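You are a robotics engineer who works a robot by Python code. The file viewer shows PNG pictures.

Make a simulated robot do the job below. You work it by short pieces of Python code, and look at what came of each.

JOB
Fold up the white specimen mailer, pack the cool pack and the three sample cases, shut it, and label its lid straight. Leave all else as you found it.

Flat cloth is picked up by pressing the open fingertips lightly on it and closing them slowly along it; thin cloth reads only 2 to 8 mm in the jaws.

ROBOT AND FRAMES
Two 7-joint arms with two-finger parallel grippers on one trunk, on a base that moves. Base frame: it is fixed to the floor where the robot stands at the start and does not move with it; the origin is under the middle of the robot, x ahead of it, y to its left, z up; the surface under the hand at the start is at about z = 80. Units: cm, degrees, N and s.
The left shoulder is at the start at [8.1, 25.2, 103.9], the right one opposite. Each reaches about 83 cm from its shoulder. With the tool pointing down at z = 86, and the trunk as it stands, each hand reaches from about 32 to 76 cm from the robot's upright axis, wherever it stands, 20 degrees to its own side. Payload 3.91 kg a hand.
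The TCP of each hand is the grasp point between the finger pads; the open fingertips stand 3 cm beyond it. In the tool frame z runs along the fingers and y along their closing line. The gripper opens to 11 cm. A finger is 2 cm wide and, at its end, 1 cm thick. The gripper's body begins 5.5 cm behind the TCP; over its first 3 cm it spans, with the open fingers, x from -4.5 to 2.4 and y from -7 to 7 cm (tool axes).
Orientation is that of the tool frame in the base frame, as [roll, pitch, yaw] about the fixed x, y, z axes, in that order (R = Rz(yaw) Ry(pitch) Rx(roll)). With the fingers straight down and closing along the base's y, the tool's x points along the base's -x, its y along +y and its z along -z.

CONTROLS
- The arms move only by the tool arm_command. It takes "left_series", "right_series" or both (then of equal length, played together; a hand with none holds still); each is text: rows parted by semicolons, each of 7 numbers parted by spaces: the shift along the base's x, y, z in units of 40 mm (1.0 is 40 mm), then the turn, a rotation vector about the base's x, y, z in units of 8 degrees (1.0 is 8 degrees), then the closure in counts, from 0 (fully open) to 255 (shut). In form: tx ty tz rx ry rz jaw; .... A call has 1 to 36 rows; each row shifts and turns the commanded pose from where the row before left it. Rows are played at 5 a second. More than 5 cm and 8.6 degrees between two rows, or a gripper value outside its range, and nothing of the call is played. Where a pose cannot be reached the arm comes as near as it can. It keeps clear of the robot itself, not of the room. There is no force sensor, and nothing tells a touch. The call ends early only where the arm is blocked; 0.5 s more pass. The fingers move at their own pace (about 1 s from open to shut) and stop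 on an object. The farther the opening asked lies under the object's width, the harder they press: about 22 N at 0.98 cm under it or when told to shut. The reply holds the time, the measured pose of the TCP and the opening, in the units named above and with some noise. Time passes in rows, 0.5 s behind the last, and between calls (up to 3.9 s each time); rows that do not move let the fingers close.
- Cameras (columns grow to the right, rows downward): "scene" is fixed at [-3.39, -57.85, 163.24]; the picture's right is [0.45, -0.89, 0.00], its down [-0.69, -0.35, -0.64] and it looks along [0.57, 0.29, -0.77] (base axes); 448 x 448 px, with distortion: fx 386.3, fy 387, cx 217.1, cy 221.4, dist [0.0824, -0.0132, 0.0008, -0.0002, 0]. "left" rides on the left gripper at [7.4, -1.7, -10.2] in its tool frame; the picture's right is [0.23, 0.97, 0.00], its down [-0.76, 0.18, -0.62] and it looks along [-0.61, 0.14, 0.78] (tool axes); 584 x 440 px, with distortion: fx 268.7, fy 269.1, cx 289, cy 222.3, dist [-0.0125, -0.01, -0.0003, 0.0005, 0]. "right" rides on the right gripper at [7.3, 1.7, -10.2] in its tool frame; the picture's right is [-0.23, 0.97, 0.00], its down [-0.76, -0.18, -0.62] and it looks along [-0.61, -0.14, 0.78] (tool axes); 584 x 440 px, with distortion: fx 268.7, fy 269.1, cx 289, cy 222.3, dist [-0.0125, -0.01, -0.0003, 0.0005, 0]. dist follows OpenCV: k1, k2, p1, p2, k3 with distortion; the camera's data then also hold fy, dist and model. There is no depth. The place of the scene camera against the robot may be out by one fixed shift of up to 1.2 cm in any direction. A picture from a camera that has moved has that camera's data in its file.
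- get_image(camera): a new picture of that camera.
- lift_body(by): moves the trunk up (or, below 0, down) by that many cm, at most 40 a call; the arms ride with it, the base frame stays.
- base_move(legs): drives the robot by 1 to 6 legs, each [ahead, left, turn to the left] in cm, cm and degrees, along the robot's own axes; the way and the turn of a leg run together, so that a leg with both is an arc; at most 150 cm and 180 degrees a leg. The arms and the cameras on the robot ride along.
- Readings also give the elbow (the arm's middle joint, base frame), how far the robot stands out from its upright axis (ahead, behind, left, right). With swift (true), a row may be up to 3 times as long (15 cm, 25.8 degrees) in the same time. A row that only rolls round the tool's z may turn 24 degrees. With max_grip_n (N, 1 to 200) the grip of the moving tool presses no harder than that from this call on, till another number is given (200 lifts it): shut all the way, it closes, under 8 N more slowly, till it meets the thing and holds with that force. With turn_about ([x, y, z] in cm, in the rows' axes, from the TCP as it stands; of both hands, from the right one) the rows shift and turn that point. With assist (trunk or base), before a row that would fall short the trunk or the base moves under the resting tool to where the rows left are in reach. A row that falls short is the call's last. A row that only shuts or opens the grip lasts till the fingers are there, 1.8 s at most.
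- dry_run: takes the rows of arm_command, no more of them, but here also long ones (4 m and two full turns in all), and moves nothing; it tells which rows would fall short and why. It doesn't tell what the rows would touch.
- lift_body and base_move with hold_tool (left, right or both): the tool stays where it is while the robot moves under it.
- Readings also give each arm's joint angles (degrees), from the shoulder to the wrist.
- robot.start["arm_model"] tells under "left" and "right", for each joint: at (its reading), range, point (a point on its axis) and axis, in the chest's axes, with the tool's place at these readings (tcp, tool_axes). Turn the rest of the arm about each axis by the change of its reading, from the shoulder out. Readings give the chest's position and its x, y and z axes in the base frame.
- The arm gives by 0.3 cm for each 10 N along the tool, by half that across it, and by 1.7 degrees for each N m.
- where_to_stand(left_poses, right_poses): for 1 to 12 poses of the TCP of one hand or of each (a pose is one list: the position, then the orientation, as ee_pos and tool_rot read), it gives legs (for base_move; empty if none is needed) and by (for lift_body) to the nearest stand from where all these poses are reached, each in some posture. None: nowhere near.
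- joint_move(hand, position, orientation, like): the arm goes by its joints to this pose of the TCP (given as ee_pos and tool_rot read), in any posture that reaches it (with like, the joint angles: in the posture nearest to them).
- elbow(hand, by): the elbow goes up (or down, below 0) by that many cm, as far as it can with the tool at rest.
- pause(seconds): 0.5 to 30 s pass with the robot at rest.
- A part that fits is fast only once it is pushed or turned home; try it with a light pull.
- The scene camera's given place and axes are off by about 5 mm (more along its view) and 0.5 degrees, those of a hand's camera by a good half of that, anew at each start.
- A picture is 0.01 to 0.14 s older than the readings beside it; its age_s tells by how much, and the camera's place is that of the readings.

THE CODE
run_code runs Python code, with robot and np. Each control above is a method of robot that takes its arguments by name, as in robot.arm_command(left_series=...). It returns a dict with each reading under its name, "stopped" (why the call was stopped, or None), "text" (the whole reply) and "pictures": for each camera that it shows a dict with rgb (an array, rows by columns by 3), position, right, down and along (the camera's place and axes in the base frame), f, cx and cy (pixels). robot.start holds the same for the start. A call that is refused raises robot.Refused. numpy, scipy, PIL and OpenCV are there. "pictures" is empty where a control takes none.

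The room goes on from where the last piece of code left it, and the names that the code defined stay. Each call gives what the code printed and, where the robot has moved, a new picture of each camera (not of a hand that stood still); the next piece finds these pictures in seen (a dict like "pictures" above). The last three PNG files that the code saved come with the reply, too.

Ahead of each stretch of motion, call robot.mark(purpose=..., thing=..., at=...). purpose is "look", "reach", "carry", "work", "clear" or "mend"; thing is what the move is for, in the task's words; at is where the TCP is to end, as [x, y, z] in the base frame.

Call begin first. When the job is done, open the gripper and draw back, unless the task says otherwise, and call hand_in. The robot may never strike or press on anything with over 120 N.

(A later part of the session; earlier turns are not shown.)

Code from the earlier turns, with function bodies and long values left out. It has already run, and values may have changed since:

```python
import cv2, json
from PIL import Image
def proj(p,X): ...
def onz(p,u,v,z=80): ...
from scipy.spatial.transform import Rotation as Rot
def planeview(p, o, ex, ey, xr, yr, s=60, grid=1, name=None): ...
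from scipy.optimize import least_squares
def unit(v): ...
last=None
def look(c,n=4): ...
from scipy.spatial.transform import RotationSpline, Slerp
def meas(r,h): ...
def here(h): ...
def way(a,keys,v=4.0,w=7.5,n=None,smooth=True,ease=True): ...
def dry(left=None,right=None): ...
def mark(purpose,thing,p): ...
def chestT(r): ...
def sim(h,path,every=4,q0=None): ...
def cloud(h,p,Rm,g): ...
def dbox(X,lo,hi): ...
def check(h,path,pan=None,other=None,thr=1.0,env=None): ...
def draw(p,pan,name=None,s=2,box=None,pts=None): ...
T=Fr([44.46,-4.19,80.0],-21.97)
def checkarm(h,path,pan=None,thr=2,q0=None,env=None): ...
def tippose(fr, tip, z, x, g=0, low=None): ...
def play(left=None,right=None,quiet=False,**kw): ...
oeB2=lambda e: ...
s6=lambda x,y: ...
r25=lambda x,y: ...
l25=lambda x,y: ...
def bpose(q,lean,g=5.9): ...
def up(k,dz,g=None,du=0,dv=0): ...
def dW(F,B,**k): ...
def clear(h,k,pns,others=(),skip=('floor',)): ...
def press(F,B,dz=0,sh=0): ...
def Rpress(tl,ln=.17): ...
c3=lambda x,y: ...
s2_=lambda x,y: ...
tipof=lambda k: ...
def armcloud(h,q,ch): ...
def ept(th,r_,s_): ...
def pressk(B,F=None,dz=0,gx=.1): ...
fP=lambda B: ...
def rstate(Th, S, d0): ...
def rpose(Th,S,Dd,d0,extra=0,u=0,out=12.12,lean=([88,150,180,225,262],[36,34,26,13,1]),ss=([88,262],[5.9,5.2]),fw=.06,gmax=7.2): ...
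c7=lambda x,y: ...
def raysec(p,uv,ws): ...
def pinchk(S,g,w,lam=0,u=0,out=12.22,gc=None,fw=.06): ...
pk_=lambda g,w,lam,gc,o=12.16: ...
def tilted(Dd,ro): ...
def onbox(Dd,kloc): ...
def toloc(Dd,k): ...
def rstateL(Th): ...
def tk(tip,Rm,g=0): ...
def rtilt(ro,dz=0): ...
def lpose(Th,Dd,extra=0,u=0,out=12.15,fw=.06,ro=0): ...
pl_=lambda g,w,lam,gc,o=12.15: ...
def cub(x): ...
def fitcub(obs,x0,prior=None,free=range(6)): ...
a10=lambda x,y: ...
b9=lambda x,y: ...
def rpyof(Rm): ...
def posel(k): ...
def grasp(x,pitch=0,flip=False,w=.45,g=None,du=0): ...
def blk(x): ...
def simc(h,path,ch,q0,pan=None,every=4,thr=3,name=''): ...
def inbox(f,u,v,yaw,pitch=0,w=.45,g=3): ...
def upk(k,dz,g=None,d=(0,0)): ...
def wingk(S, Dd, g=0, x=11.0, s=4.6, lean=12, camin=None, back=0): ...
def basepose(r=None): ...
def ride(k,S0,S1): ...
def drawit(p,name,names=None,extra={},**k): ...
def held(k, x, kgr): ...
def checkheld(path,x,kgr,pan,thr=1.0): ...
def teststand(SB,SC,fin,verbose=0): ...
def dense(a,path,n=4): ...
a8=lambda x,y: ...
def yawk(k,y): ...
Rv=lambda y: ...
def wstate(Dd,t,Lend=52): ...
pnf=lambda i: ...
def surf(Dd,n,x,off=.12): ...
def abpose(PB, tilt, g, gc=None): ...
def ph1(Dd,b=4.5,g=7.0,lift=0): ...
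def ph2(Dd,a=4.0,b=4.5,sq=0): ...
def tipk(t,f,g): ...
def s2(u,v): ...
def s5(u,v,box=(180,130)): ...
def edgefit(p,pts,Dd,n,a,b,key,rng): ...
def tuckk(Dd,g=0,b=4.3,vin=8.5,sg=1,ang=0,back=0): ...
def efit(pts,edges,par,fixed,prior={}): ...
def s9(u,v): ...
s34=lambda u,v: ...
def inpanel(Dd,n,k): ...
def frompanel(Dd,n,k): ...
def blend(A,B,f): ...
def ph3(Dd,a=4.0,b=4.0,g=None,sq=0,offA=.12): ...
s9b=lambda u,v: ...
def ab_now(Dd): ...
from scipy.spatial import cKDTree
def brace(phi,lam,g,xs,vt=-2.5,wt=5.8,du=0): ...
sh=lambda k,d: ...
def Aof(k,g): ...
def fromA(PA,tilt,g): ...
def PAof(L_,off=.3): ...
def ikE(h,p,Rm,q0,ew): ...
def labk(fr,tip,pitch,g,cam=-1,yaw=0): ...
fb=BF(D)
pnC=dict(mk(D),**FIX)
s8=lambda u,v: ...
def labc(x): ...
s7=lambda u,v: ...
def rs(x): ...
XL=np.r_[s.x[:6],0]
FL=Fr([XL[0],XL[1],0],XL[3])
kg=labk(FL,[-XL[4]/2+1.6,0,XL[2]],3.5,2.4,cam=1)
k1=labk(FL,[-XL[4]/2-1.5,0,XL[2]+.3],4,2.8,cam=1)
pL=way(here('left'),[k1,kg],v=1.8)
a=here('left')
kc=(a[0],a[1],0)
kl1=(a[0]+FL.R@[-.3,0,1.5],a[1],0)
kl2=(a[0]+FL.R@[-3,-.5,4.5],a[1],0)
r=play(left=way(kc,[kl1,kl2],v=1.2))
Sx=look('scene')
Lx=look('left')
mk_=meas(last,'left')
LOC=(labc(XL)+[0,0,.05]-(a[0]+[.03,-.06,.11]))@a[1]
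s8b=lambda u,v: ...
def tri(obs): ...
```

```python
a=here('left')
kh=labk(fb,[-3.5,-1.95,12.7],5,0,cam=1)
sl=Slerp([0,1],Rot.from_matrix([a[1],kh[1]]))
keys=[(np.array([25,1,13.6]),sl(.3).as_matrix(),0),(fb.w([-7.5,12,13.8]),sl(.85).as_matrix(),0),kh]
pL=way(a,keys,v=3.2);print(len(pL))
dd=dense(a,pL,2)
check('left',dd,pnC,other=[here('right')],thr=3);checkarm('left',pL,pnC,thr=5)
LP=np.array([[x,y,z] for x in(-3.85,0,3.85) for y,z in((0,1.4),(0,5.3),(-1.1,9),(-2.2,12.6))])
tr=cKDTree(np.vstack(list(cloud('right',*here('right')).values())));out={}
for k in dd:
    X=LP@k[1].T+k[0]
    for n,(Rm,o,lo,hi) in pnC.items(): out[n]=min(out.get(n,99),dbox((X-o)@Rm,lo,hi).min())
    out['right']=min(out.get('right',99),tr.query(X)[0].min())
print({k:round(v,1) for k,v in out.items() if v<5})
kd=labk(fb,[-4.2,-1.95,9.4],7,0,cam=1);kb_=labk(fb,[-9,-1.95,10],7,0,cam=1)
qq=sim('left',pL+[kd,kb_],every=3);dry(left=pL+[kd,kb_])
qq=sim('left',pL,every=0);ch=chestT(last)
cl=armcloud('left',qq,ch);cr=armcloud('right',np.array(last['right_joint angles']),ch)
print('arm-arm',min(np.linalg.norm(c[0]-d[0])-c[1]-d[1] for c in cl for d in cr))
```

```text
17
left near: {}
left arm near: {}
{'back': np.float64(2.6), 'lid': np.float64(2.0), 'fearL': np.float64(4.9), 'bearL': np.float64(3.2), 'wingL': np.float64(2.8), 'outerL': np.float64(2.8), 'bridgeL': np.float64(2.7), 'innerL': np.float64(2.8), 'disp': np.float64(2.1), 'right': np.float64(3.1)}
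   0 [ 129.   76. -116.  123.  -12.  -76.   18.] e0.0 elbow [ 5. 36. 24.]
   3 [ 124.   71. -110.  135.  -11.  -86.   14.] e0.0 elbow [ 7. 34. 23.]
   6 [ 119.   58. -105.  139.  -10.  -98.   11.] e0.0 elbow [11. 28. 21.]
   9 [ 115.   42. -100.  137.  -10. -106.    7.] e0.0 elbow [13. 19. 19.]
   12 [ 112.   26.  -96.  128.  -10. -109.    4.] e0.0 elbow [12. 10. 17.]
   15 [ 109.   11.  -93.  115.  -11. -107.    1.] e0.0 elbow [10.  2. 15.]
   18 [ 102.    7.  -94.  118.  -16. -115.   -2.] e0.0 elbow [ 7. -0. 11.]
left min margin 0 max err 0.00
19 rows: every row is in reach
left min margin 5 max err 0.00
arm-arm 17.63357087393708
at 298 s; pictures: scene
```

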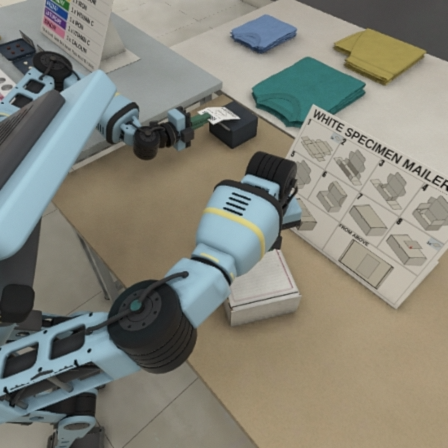

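```python
mark('carry','label',kh[0])
r=play(left=pL);print('elbow',T.l(r['left_elbow']))
Sx=look('scene');Lx=look('left');Rx=look('right')
mk_=meas(last,'left');X=LP@mk_[1].T+mk_[0]
draw(Rx,{'lid':pnC['lid']},'b.png',pts=X);draw(Lx,{'lid':pnC['lid']},'c.png',pts=X)
```

```text
left T-pos [  7.   -32.57  12.98] z[ 0.89 -0.45 -0.08] x[ 0.45  0.89 -0.01] gap 0.04 q[ 122.    7. -105.  112.    2. -107.   16.] | err [ 0.09 -0.03  0.02] 0.5deg
right T-pos [ 14.34 -37.54  17.48] z[ 0.08 -0.04 -1.  ] x[-0.46 -0.89 -0.01] gap 0.02 q[140.   4. -97.  54. 103. -91. -43.] | err [ 0.08  0.01 -0.01] 0.4deg
t 302.0 stopped None robot [-39.33  -3.17] -29.83 chest z 105.0
TEXT ["left joints allow a turn about the tool's z of: [120.0, -220.0]"]
elbow [ 9.43 -1.   22.56]
at 302 s; pictures: scene, left, b.png, c.png
```

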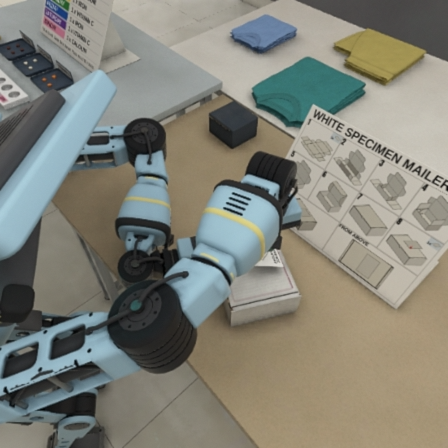

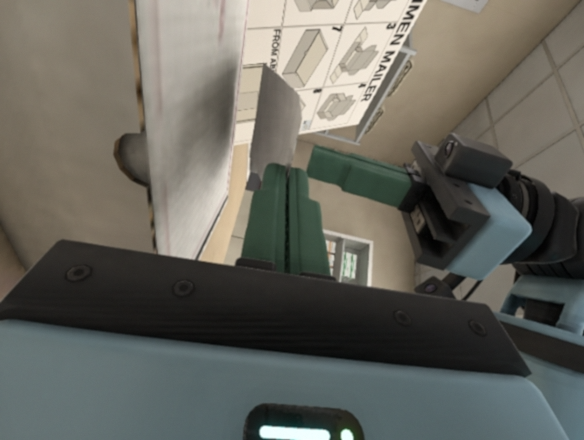

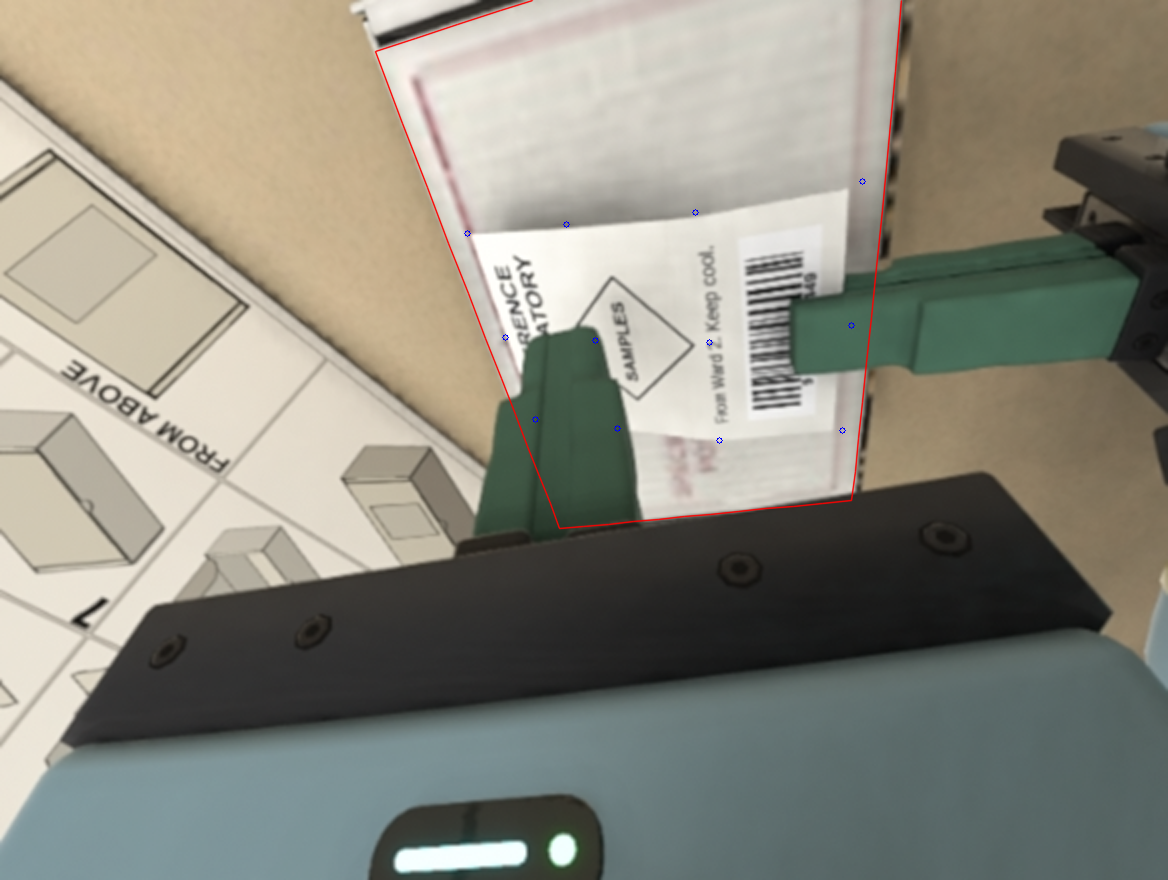

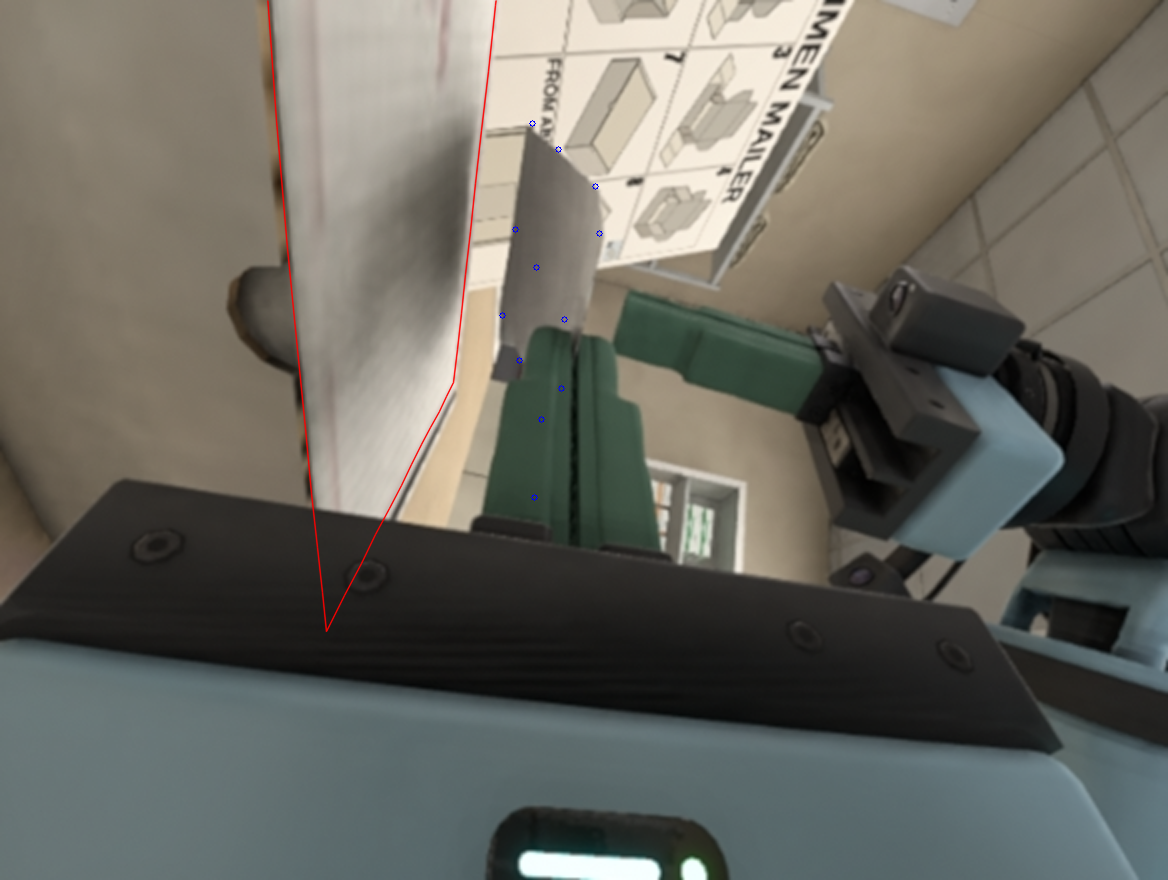

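```python
tipw=(mk_[0]+3*mk_[1][:,2])
i1=planeview(Rx,[fb.o[0],fb.o[1],tipw[2]+.09*(-3.5)*1.0],-fb.R[:,1],-unit(fb.R[:,0]*np.cos(.085)-np.array([0,0,np.sin(.085)])),(-4,8),(-2,7),s=80)
i2=planeview(Rx,fb.w([0,0,7.75]),-fb.R[:,1],-fb.R[:,0],(-12,12),(-9,9),s=40)
Image.fromarray(i1).save('a.png');Image.fromarray(i2).save('b.png')
X,res=tri([(Rx,s2(471,233)),(Lx,s2(501,316))]);print('far right',fb.l(X),res)
print('tip',fb.l(tipw))
```

```text
far right [ 5.85 -5.75  9.76] [ 0.  -0.1  0.1 -0.1]
tip [-3.41 -1.93 12.73]
at 302 s; pictures: a.png, b.png
```

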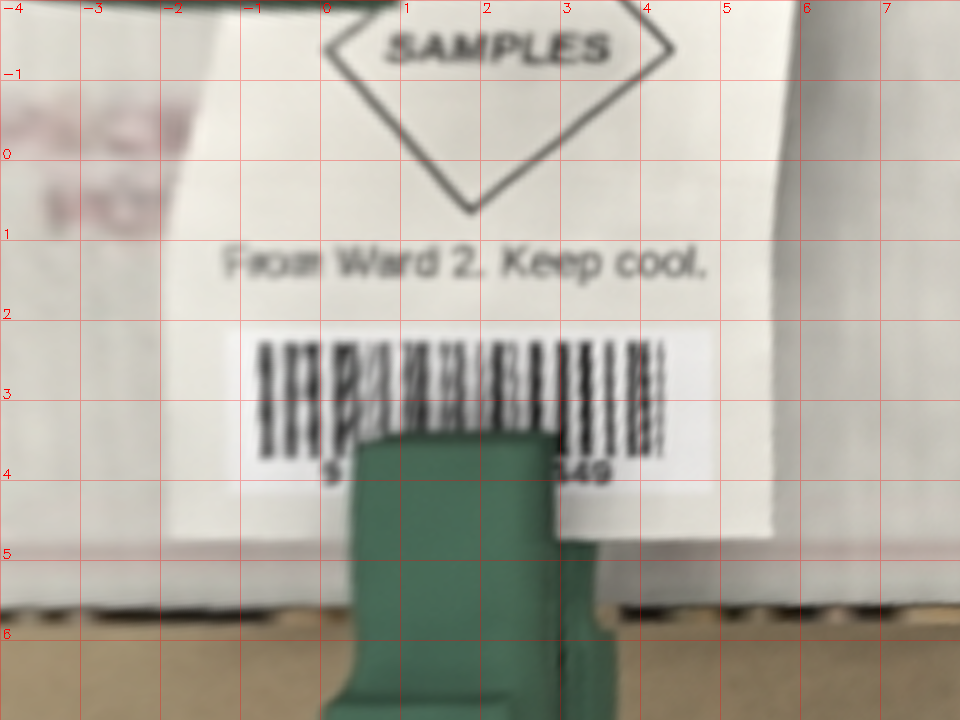

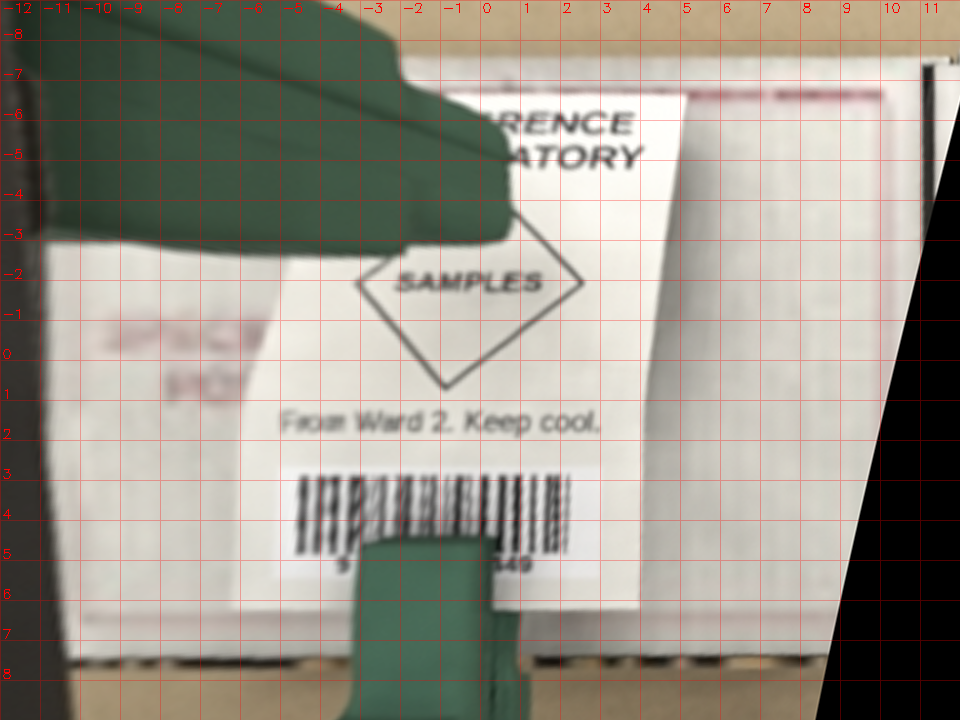

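```python
a=here('left')
k1=labk(fb,[-3.65,-1.97,10.7],5,0,cam=1);k2=labk(fb,[-4.05,-1.97,9.95],6,0,cam=1);kd=labk(fb,[-4.28,-1.97,9.4],7,0,cam=1)
pL=way(a,[k1,k2,kd],v=.9)
def dab(u,w,v=-1.9): return tippose(fb,[u,v,w],[0,0,-1],[0,-1,0],0)
pR1=way(here('right'),[dab(4,9.6)],v=1.5,n=len(pL))
pR2=way(pR1[-1],[dab(4,7.5)],v=.8)
check('right',pR1+pR2,pnC,other=pL,thr=2);check('left',pL,pnC,thr=.8)
mark('carry','label',kd[0])
r=play(left=pL,right=pR1,quiet=True)
mark('work','label',pR2[-1][0])
r=play(right=pR2)
Lx=look('left');Rx=look('right')
draw(Lx,{},'c.png');planeview(Rx,fb.w([0,0,7.78]),-fb.R[:,1],-fb.R[:,0],(-8,10),(-9,9),s=50,name='b.png');
```

```text
right near: {'finger-lid': '0.00@8(4-8)'}
left near: {'finger-front': '0.73@4(4-4)', 'finger-lid': '0.58@4(4-4)', 'finger-tuck': '0.68@4(4-4)'}
TEXT ["left joints allow a turn about the tool's z of: [110.0, -220.0]", "right joints allow a turn about the tool's z of: [230.0, -120.0]"]
left T-pos [  6.47 -32.41   9.93] z[ 0.89 -0.45 -0.12] x[ 0.45  0.89 -0.  ] gap 0.04 q[ 119.    6. -107.  111.    1. -108.   17.] | err [ 0.25 -0.2   0.16] 0.1deg
right T-pos [ 16.36 -37.23  10.83] z[ 0.01  0.   -1.  ] x[-0.45 -0.89 -0.01] gap 0.02 q[132.  -4. -97.  39. 101. -91. -50.] | err [ 0.06 -0.01  0.33] 0.5deg
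t 304.3 stopped None robot [-39.33  -3.17] -29.83 chest z 105.01
TEXT ["right joints allow a turn about the tool's z of: [220.0, -120.0]"]
at 304 s; pictures: scene, right, left, c.png, b.png
```

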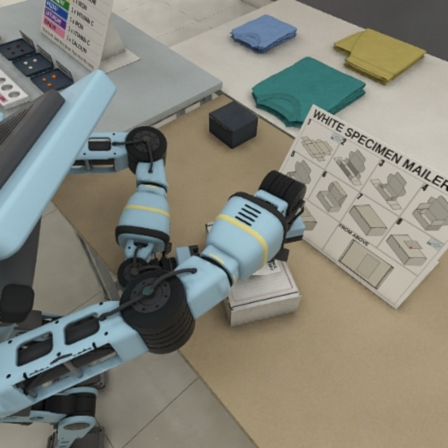

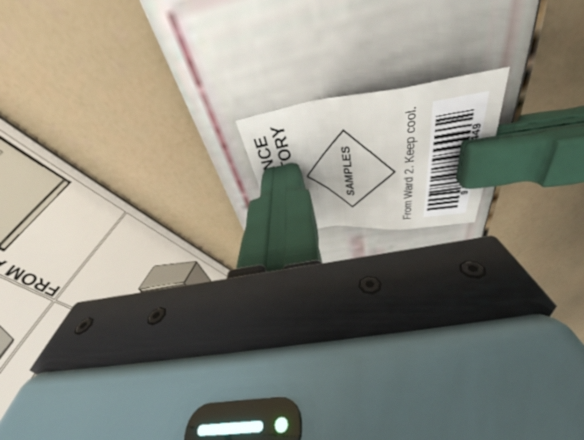

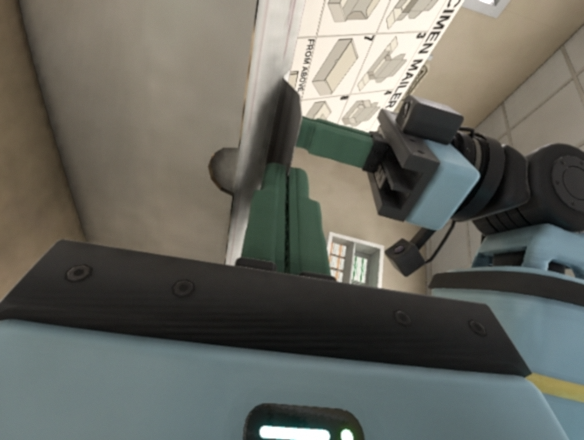

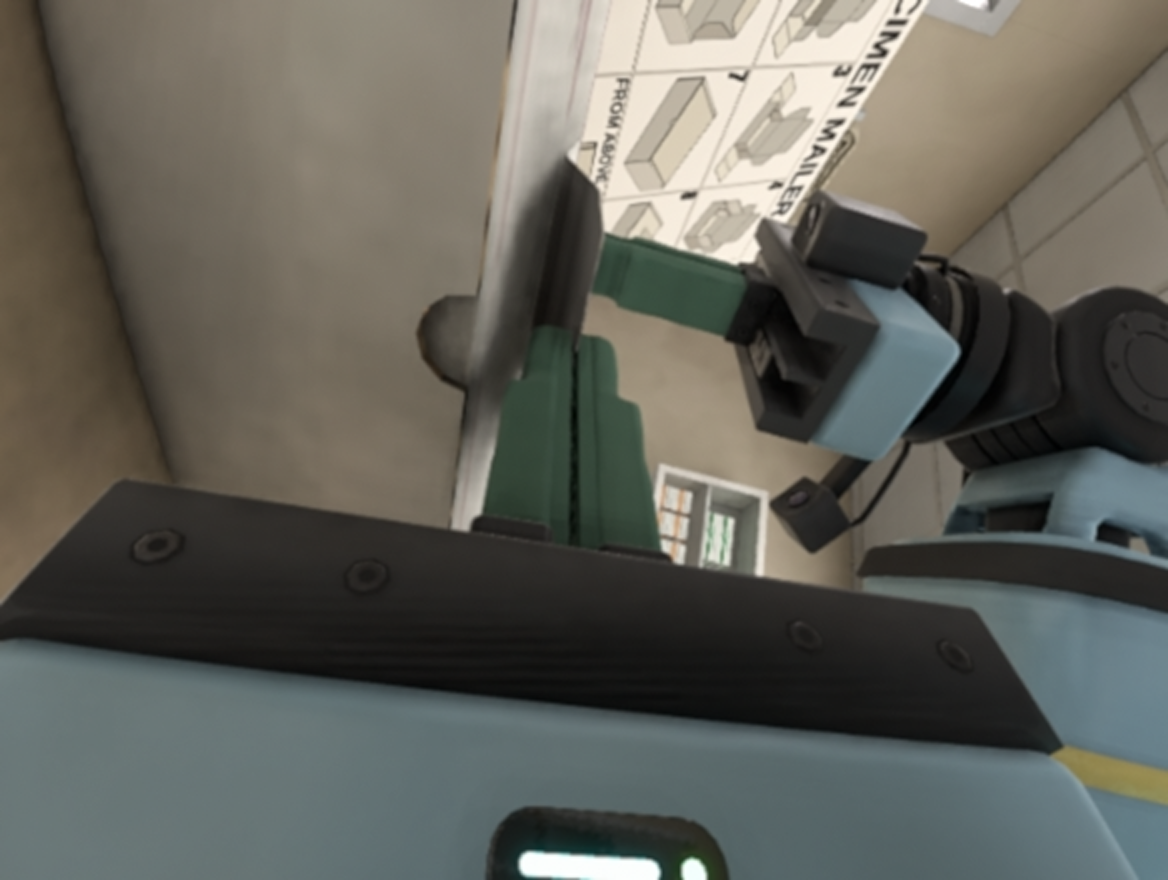

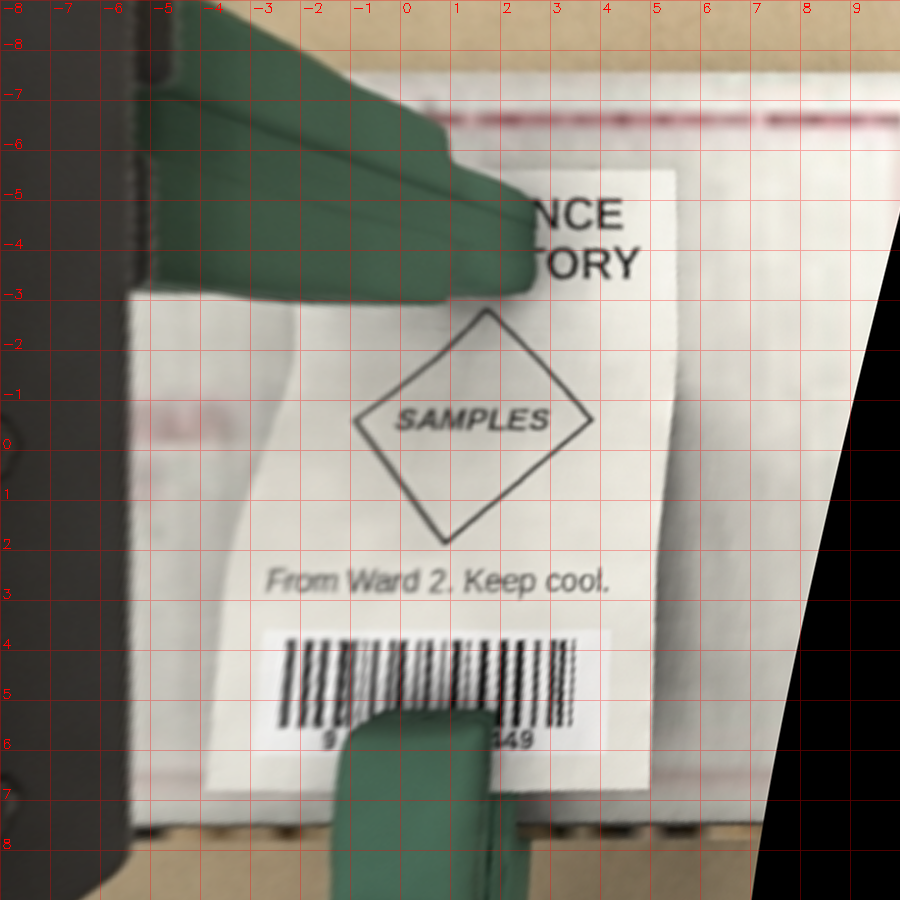

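```python
a=here('left');o0=(a[0],a[1],.7);o1=(a[0]-1.2*a[1][:,2],a[1],.7);o2=(a[0]-2.6*a[1][:,2]+[0,0,.1],a[1],.7)
kA=labk(fb,[-9.5,2.5,11.5],11,2.5,cam=1,yaw=-8);kP=labk(fb,[-10,18,19],25,8,cam=1,yaw=-8)
pL=[o0,o1,o2]+way(o2,[kA,kP],v=3.4)
check('left',dense(o0,pL,2),pnC,other=[here('right')],thr=.8);checkarm('left',pL,pnC,thr=5);sim('left',pL,every=2)
mark('clear','label',kP[0])
r=play(left=pL);print('elbow',T.l(r['left_elbow']))
Lx=look('left');Rx=look('right')
draw(Lx,{},'c.png');planeview(Rx,fb.w([0,0,7.78]),-fb.R[:,1],-fb.R[:,0],(-8,10),(-9,9),s=50,name='b.png');
```

```text
left near: {'finger-front': '0.38@0(0-2)', 'finger-lid': '0.24@0(0-5)', 'finger-tuck': '0.33@0(0-2)'}
left arm near: {}
   0 [ 118.    6. -106.  111.    1. -108.   17.] e0.0 elbow [ 9. -1. 20.]
   2 [ 117.    6. -105.  115.   -0. -113.   16.] e0.0 elbow [ 9. -2. 19.]
   4 [ 119.   16. -104.  130.    1. -109.   13.] e0.0 elbow [11.  4. 21.]
   6 [ 122.   28.  -98.  142.   10. -108.   10.] e0.0 elbow [13. 10. 23.]
   8 [ 127.   42.  -91.  144.   24. -100.    6.] e3.1 elbow [13. 19. 25.]
   10 [131.  54. -86. 144.  36. -91.  -1.] e3.0 elbow [11. 25. 27.]
left min margin 0 max err 3.41
Traceback (most recent call last):
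  File "code207", line 6, in <module>
    r=play(left=pL);print('elbow',T.l(r['left_elbow']))
  File "code56", line 12, in play
    okdry(left,right)
    ~~~~~^^^^^^^^^^^^
  File "code56", line 10, in okdry
    if 'every row' not in t: raise RuntimeError('DRY: '+t)
                             ^^^^^^^^^^^^^^^^^^^^^^^^^^^^^
RuntimeError: DRY: left hand would fall short: row 8, 9, 10, 11 (row 8: joint 4 at its end (1 is at the shoulder); short by 1.9 cm and 1.0 degrees; the last pose is in reach with the trunk moved by -10.0 cm; with assist the robot looks for a place from which the rows are in reach)
at 304 s; pictures: scene
```

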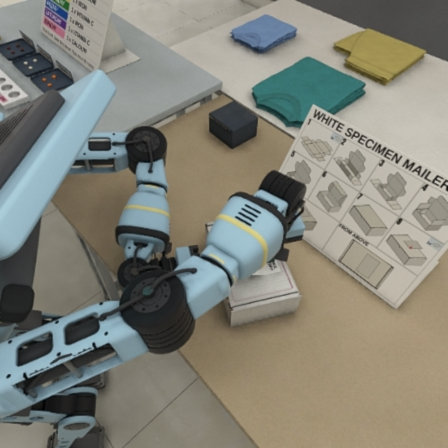

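```python
kA=labk(fb,[-8,3,12],10,2.5,cam=1,yaw=-10);kP=labk(fb,[-3,21,18],22,8,cam=1,yaw=-18)
pL=[o0,o1,o2]+way(o2,[kA,kP],v=3.4)
check('left',dense(o0,pL,2)[6:],pnC,other=[here('right')],thr=2);checkarm('left',pL,pnC,thr=5);sim('left',pL,every=2)
mark('clear','label',kP[0])
r=play(left=pL);print('elbow',T.l(r['left_elbow']))
Lx=look('left');Rx=look('right')
draw(Lx,{},'c.png');planeview(Rx,fb.w([0,0,7.78]),-fb.R[:,1],-fb.R[:,0],(-8,10),(-9,9),s=50,name='b.png');
```

```text
left near: {'finger-front': '1.13@0(0-2)', 'finger-lid': '0.96@0(0-3)', 'finger-tuck': '1.06@0(0-2)'}
left arm near: {}
   0 [ 118.    6. -106.  111.    1. -108.   17.] e0.0 elbow [ 9. -1. 20.]
   2 [ 117.    6. -105.  115.   -0. -113.   16.] e0.0 elbow [ 9. -2. 19.]
   4 [ 120.   18. -104.  129.    0. -105.   13.] e0.0 elbow [12.  5. 21.]
   6 [ 124.   34. -101.  139.    6.  -95.    9.] e0.0 elbow [13. 14. 23.]
   8 [128.  50. -98. 142.  15. -79.   2.] e0.0 elbow [12. 23. 25.]
   10 [132.  63. -95. 138.  27. -62. -10.] e0.0 elbow [ 9. 30. 26.]
   11 [132.  65. -95. 136.  31. -59. -14.] e0.0 elbow [ 9. 31. 26.]
left min margin 2 max err 0.00
left T-pos [ 18.27 -11.78  19.12] z[ 0.66 -0.65 -0.37] x[ 0.7   0.71 -0.  ] gap 7.93 q[ 140.   65. -104.  136.   29.  -57.   -9.] | err [-0.13 -0.11 -0.  ] 0.2deg
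right T-pos [ 16.33 -37.22  10.83] z[ 0.01  0.   -1.  ] x[-0.45 -0.89 -0.  ] gap 0.02 q[132.  -4. -98.  39. 101. -91. -50.] | err [ 0.03 -0.    0.33] 0.4deg
t 307.4 stopped None robot [-39.33  -3.17] -29.83 chest z 105.31
TEXT ["left joints allow a turn about the tool's z of: [180.0, -280.0]"]
elbow [ 8.26 31.38 28.09]
at 307 s; pictures: scene, left, c.png, b.png
```

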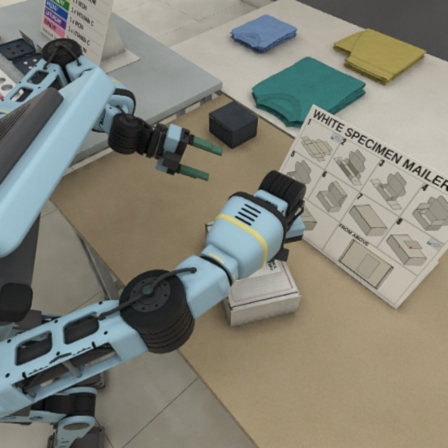

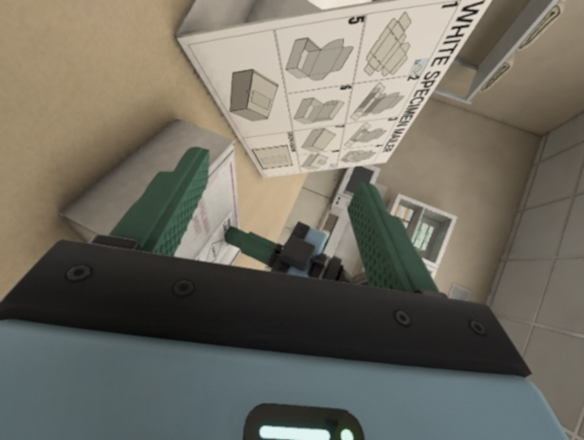

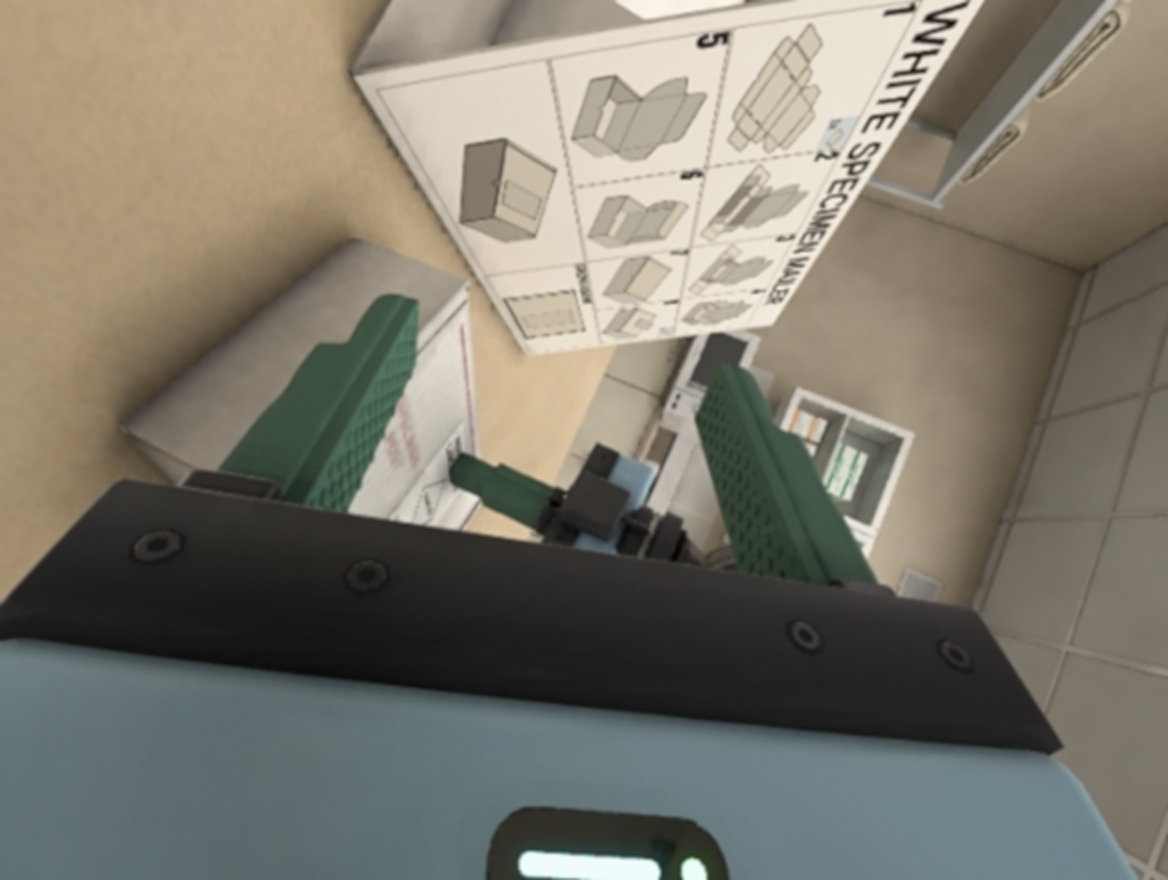

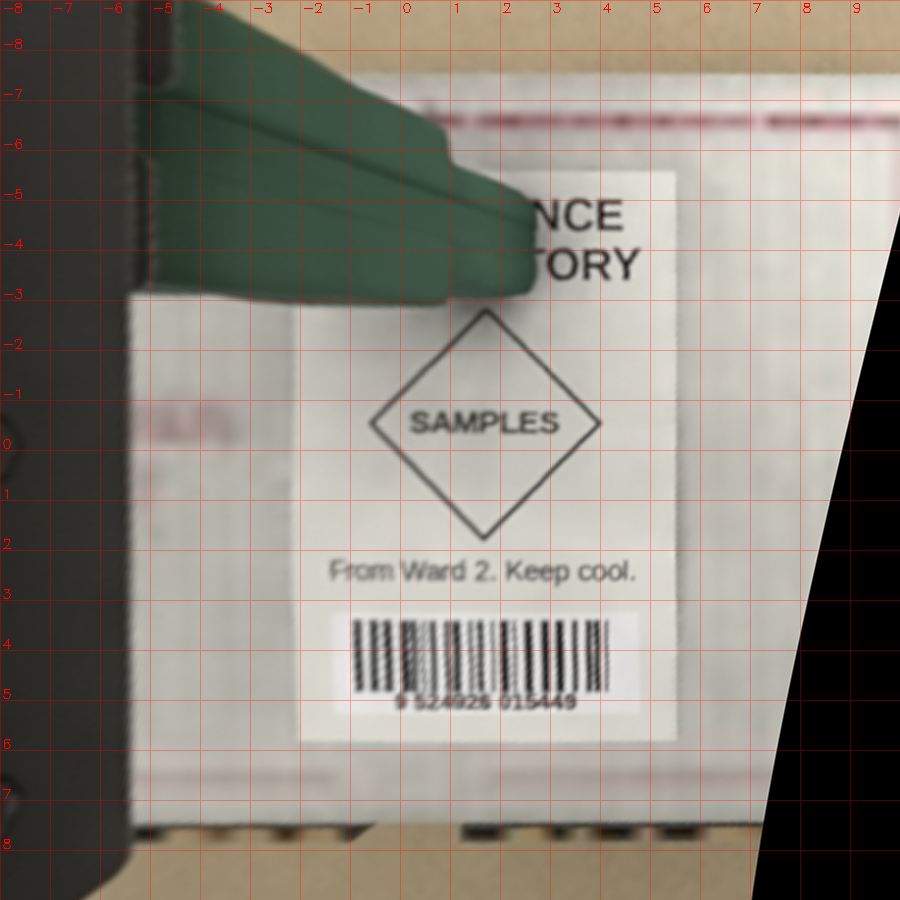

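```python
V1=-1.7
def hop(u0,u1,w1): return [dab(u0,8.3,V1),dab(u0-.8,9.0,V1),dab((u0+u1)/2,9.2,V1),dab(u1+.4,8.9,V1),dab(u1,8.2,V1),dab(u1,7.7,V1),dab(u1,w1,V1)]
p1=hop(4,0,7.45);p1[0]=dab(4,8.3,-1.9)
mark('work','label',p1[-1][0])
r=play(right=p1)
p2=hop(0,-3.9,7.42)
mark('work','label',p2[-1][0])
r=play(right=p2)
Lx=look('left');Rx=look('right');Sx=look('scene')
draw(Sx,{},'a.png',s=6,box=(190,200,330,340));planeview(Rx,fb.w([0,0,7.78]),-fb.R[:,1],-fb.R[:,0],(-8,10),(-9,9),s=50,name='b.png');
```

```text
left T-pos [ 18.3  -11.75  19.11] z[ 0.66 -0.65 -0.37] x[ 0.7   0.71 -0.  ] gap 7.93 q[ 141.   65. -105.  136.   28.  -57.   -9.] | err [-0.1  -0.08 -0.01] 0.3deg
right T-pos [ 12.88 -35.22  10.8 ] z[ 0.  0. -1.] x[-0.45 -0.89 -0.  ] gap 0.02 q[134.   4. -99.  59. 104. -88. -39.] | err [0.06 0.02 0.35] 0.3deg
t 309.2 stopped None robot [-39.33  -3.17] -29.83 chest z 105.31
TEXT ["right joints allow a turn about the tool's z of: [220.0, -130.0]"]
left T-pos [ 18.29 -11.75  19.12] z[ 0.66 -0.65 -0.37] x[ 0.7   0.71 -0.  ] gap 7.93 q[ 141.   65. -105.  136.   29.  -57.   -9.] | err [-0.11 -0.08 -0.  ] 0.3deg
right T-pos [  9.44 -33.56  10.48] z[ 0.  0. -1.] x[-0.45 -0.89 -0.  ] gap 0.02 q[135.  10. -98.  73. 102. -87. -30.] | err [ 0.1  -0.07  0.06] 0.4deg
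t 310.9 stopped None robot [-39.33  -3.17] -29.83 chest z 105.31
TEXT ["right joints allow a turn about the tool's z of: [210.0, -140.0]"]
at 311 s; pictures: scene, right, a.png, b.png
```

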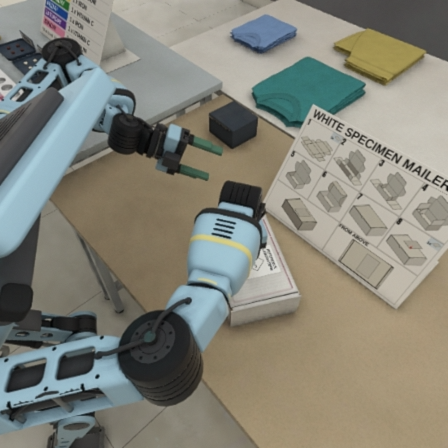

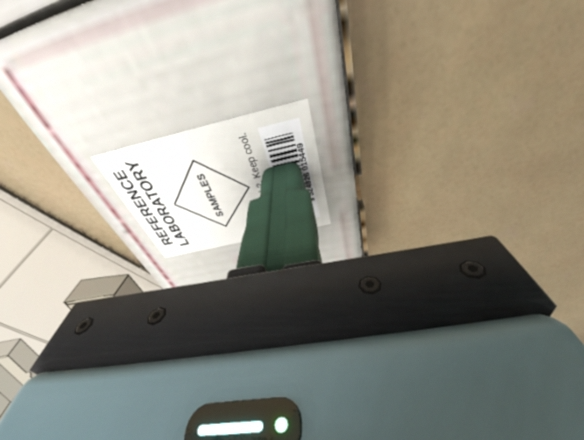

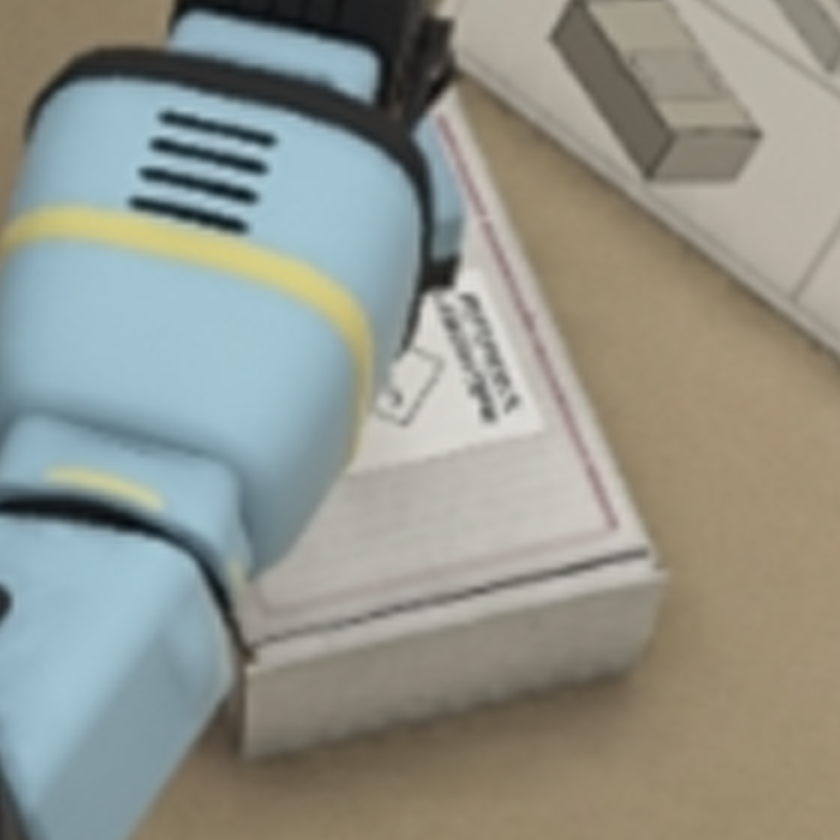

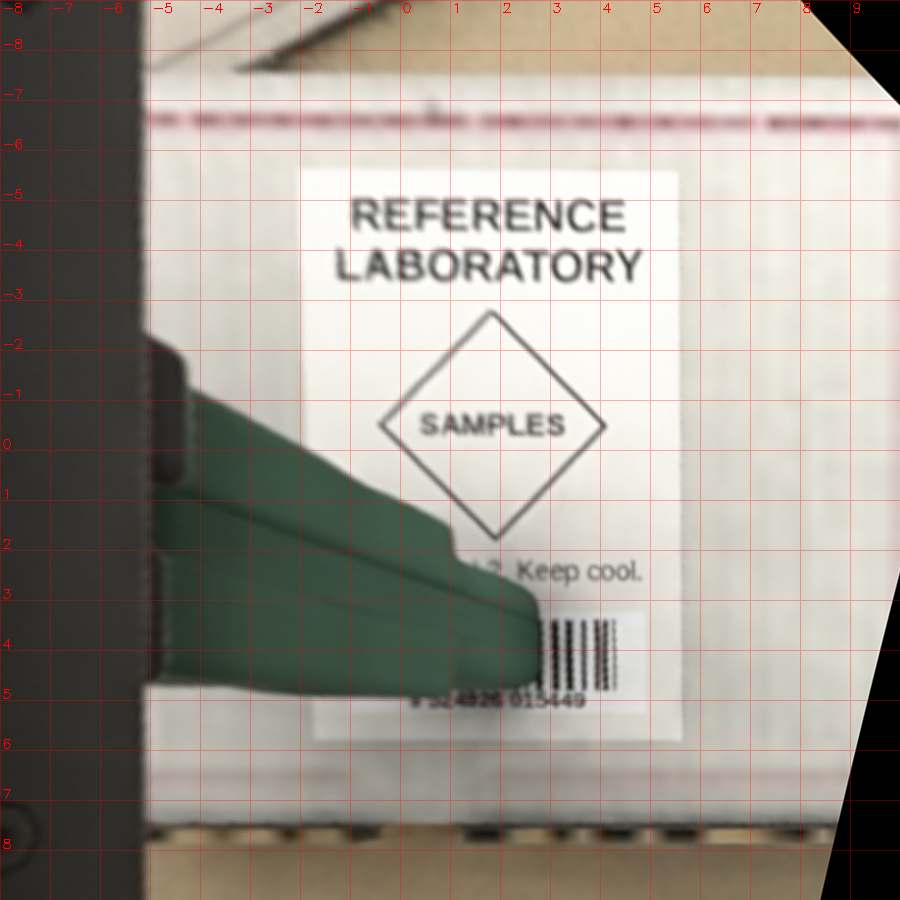

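```python
a=here('right');kE=tippose(fb,[-5,-24,17],[np.sin(np.radians(6)),.12,-1],[0,-1,0],8)
pR=way(a,[dab(-3.9,10.5,V1),(fb.w([-4.3,-8,18]),a[1],3),kE],v=3.4)
check('right',dense(a,pR,2)[3:],pnC,other=[here('left')],thr=2);checkarm('right',pR,pnC,thr=4)
mark('clear','mailer',kE[0])
r=play(right=pR)
Lx=look('left');Rx=look('right');Sx=look('scene',8)
draw(Sx,{},'a.png',s=6,box=(190,190,330,340));draw(Rx,{},'b.png');draw(Sx,{},'c.png',s=2);
```

```text
right near: {}
right arm near: {}
left T-pos [ 18.31 -11.76  19.1 ] z[ 0.66 -0.65 -0.37] x[ 0.7   0.71 -0.  ] gap 7.93 q[ 141.   65. -105.  136.   29.  -57.   -9.] | err [-0.09 -0.1  -0.02] 0.3deg
right T-pos [ -2.08 -53.34  19.96] z[ 0.15  0.06 -0.99] x[-0.44 -0.89 -0.12] gap 7.99 q[143.  45. -93.  89. 105. -91. -48.] | err [ 0.05 -0.27 -0.  ] 0.4deg
t 313.3 stopped None robot [-39.33  -3.17] -29.83 chest z 105.06
TEXT ["right joints allow a turn about the tool's z of: [230.0, -120.0]"]
at 313 s; pictures: scene, right, a.png, b.png, c.png
```

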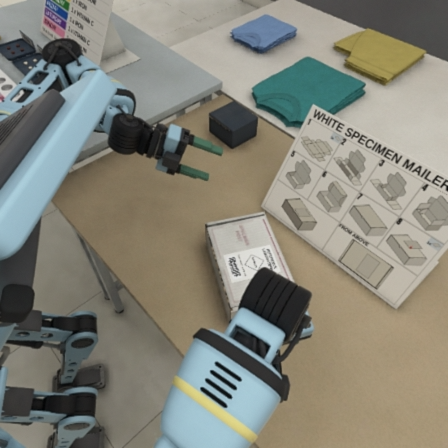

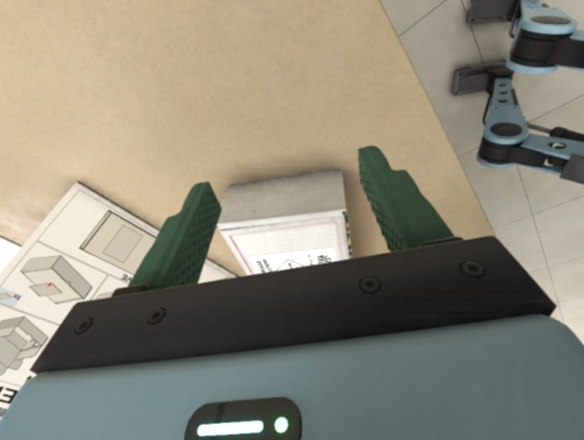

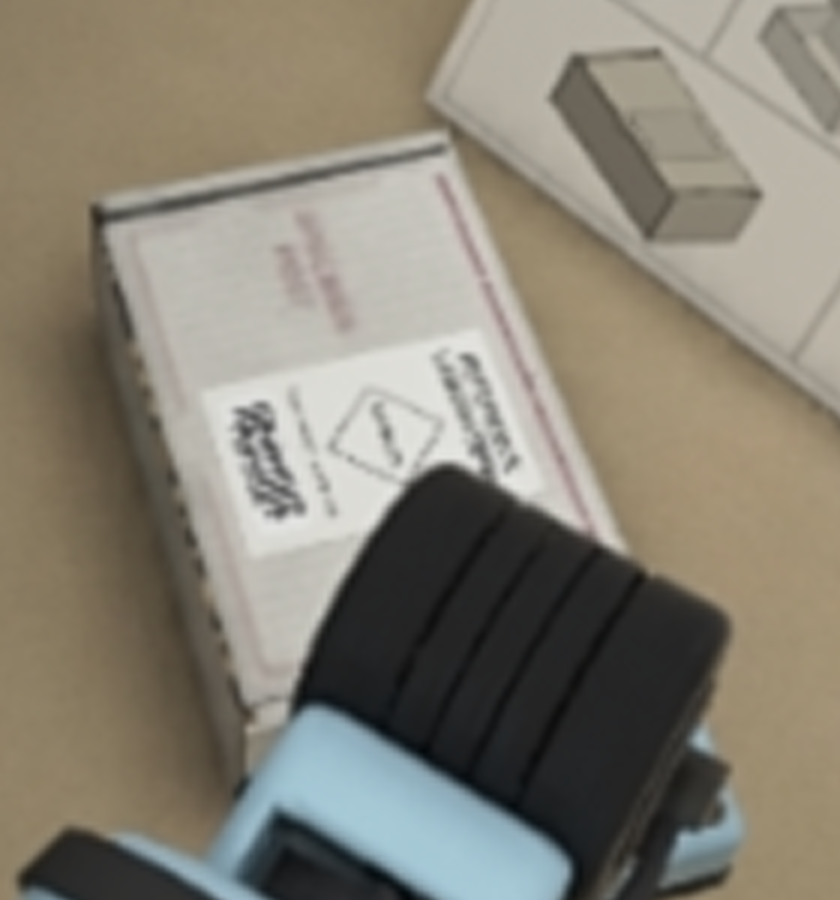

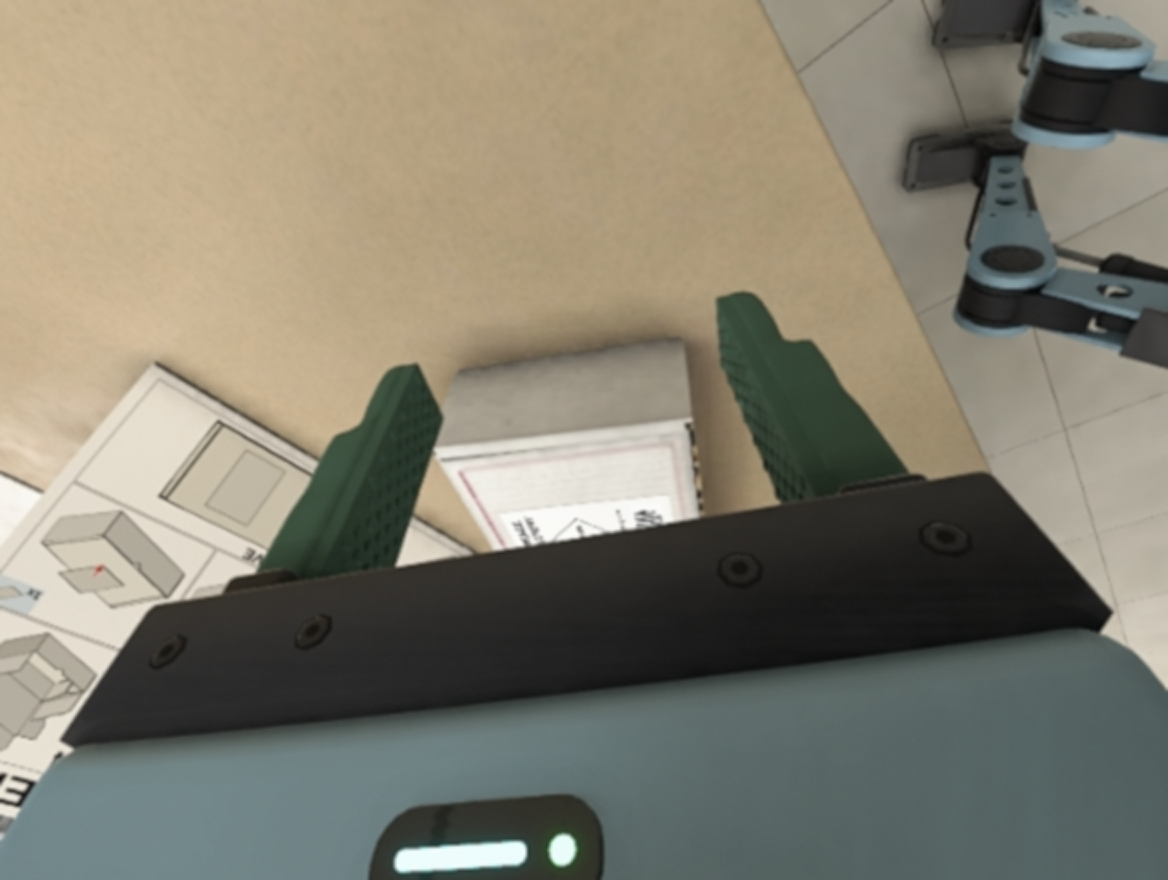

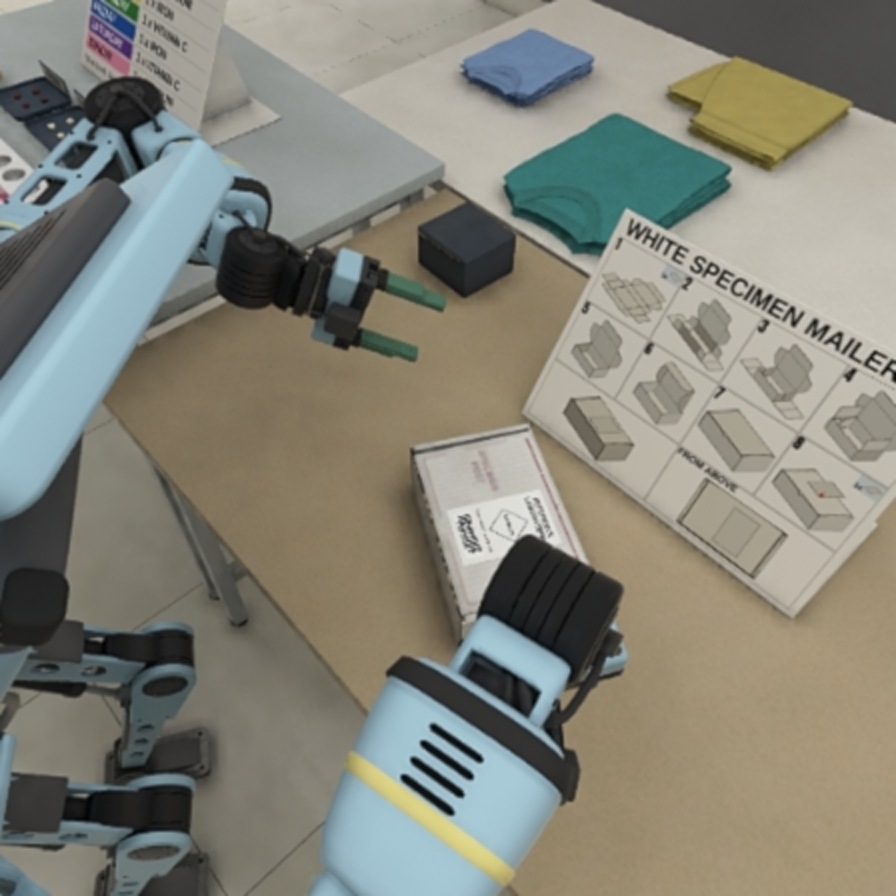

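```python
Sa=Sx;robot.pause(seconds=6)
Sb=look('scene',8)
d=np.abs(Sa['rgb'].astype(float)-Sb['rgb'].astype(float))[210:320,200:270];print(d.max(),d.mean())
s0=robot.start['pictures']['scene']['rgb']
Image.fromarray(np.hstack([cv2.resize(s0,None,fx=1.5,fy=1.5),cv2.resize(Sb['rgb'],None,fx=1.5,fy=1.5)])).save('a.png')
planeview(Sb,fb.w([0,0,7.7]),-fb.R[:,1],-fb.R[:,0],(-13.5,13.5),(-9.5,9.5),s=36,name='b.png');
```

```text
87.0 1.8593939393939394
at 319 s; pictures: scene, a.png, b.png
```

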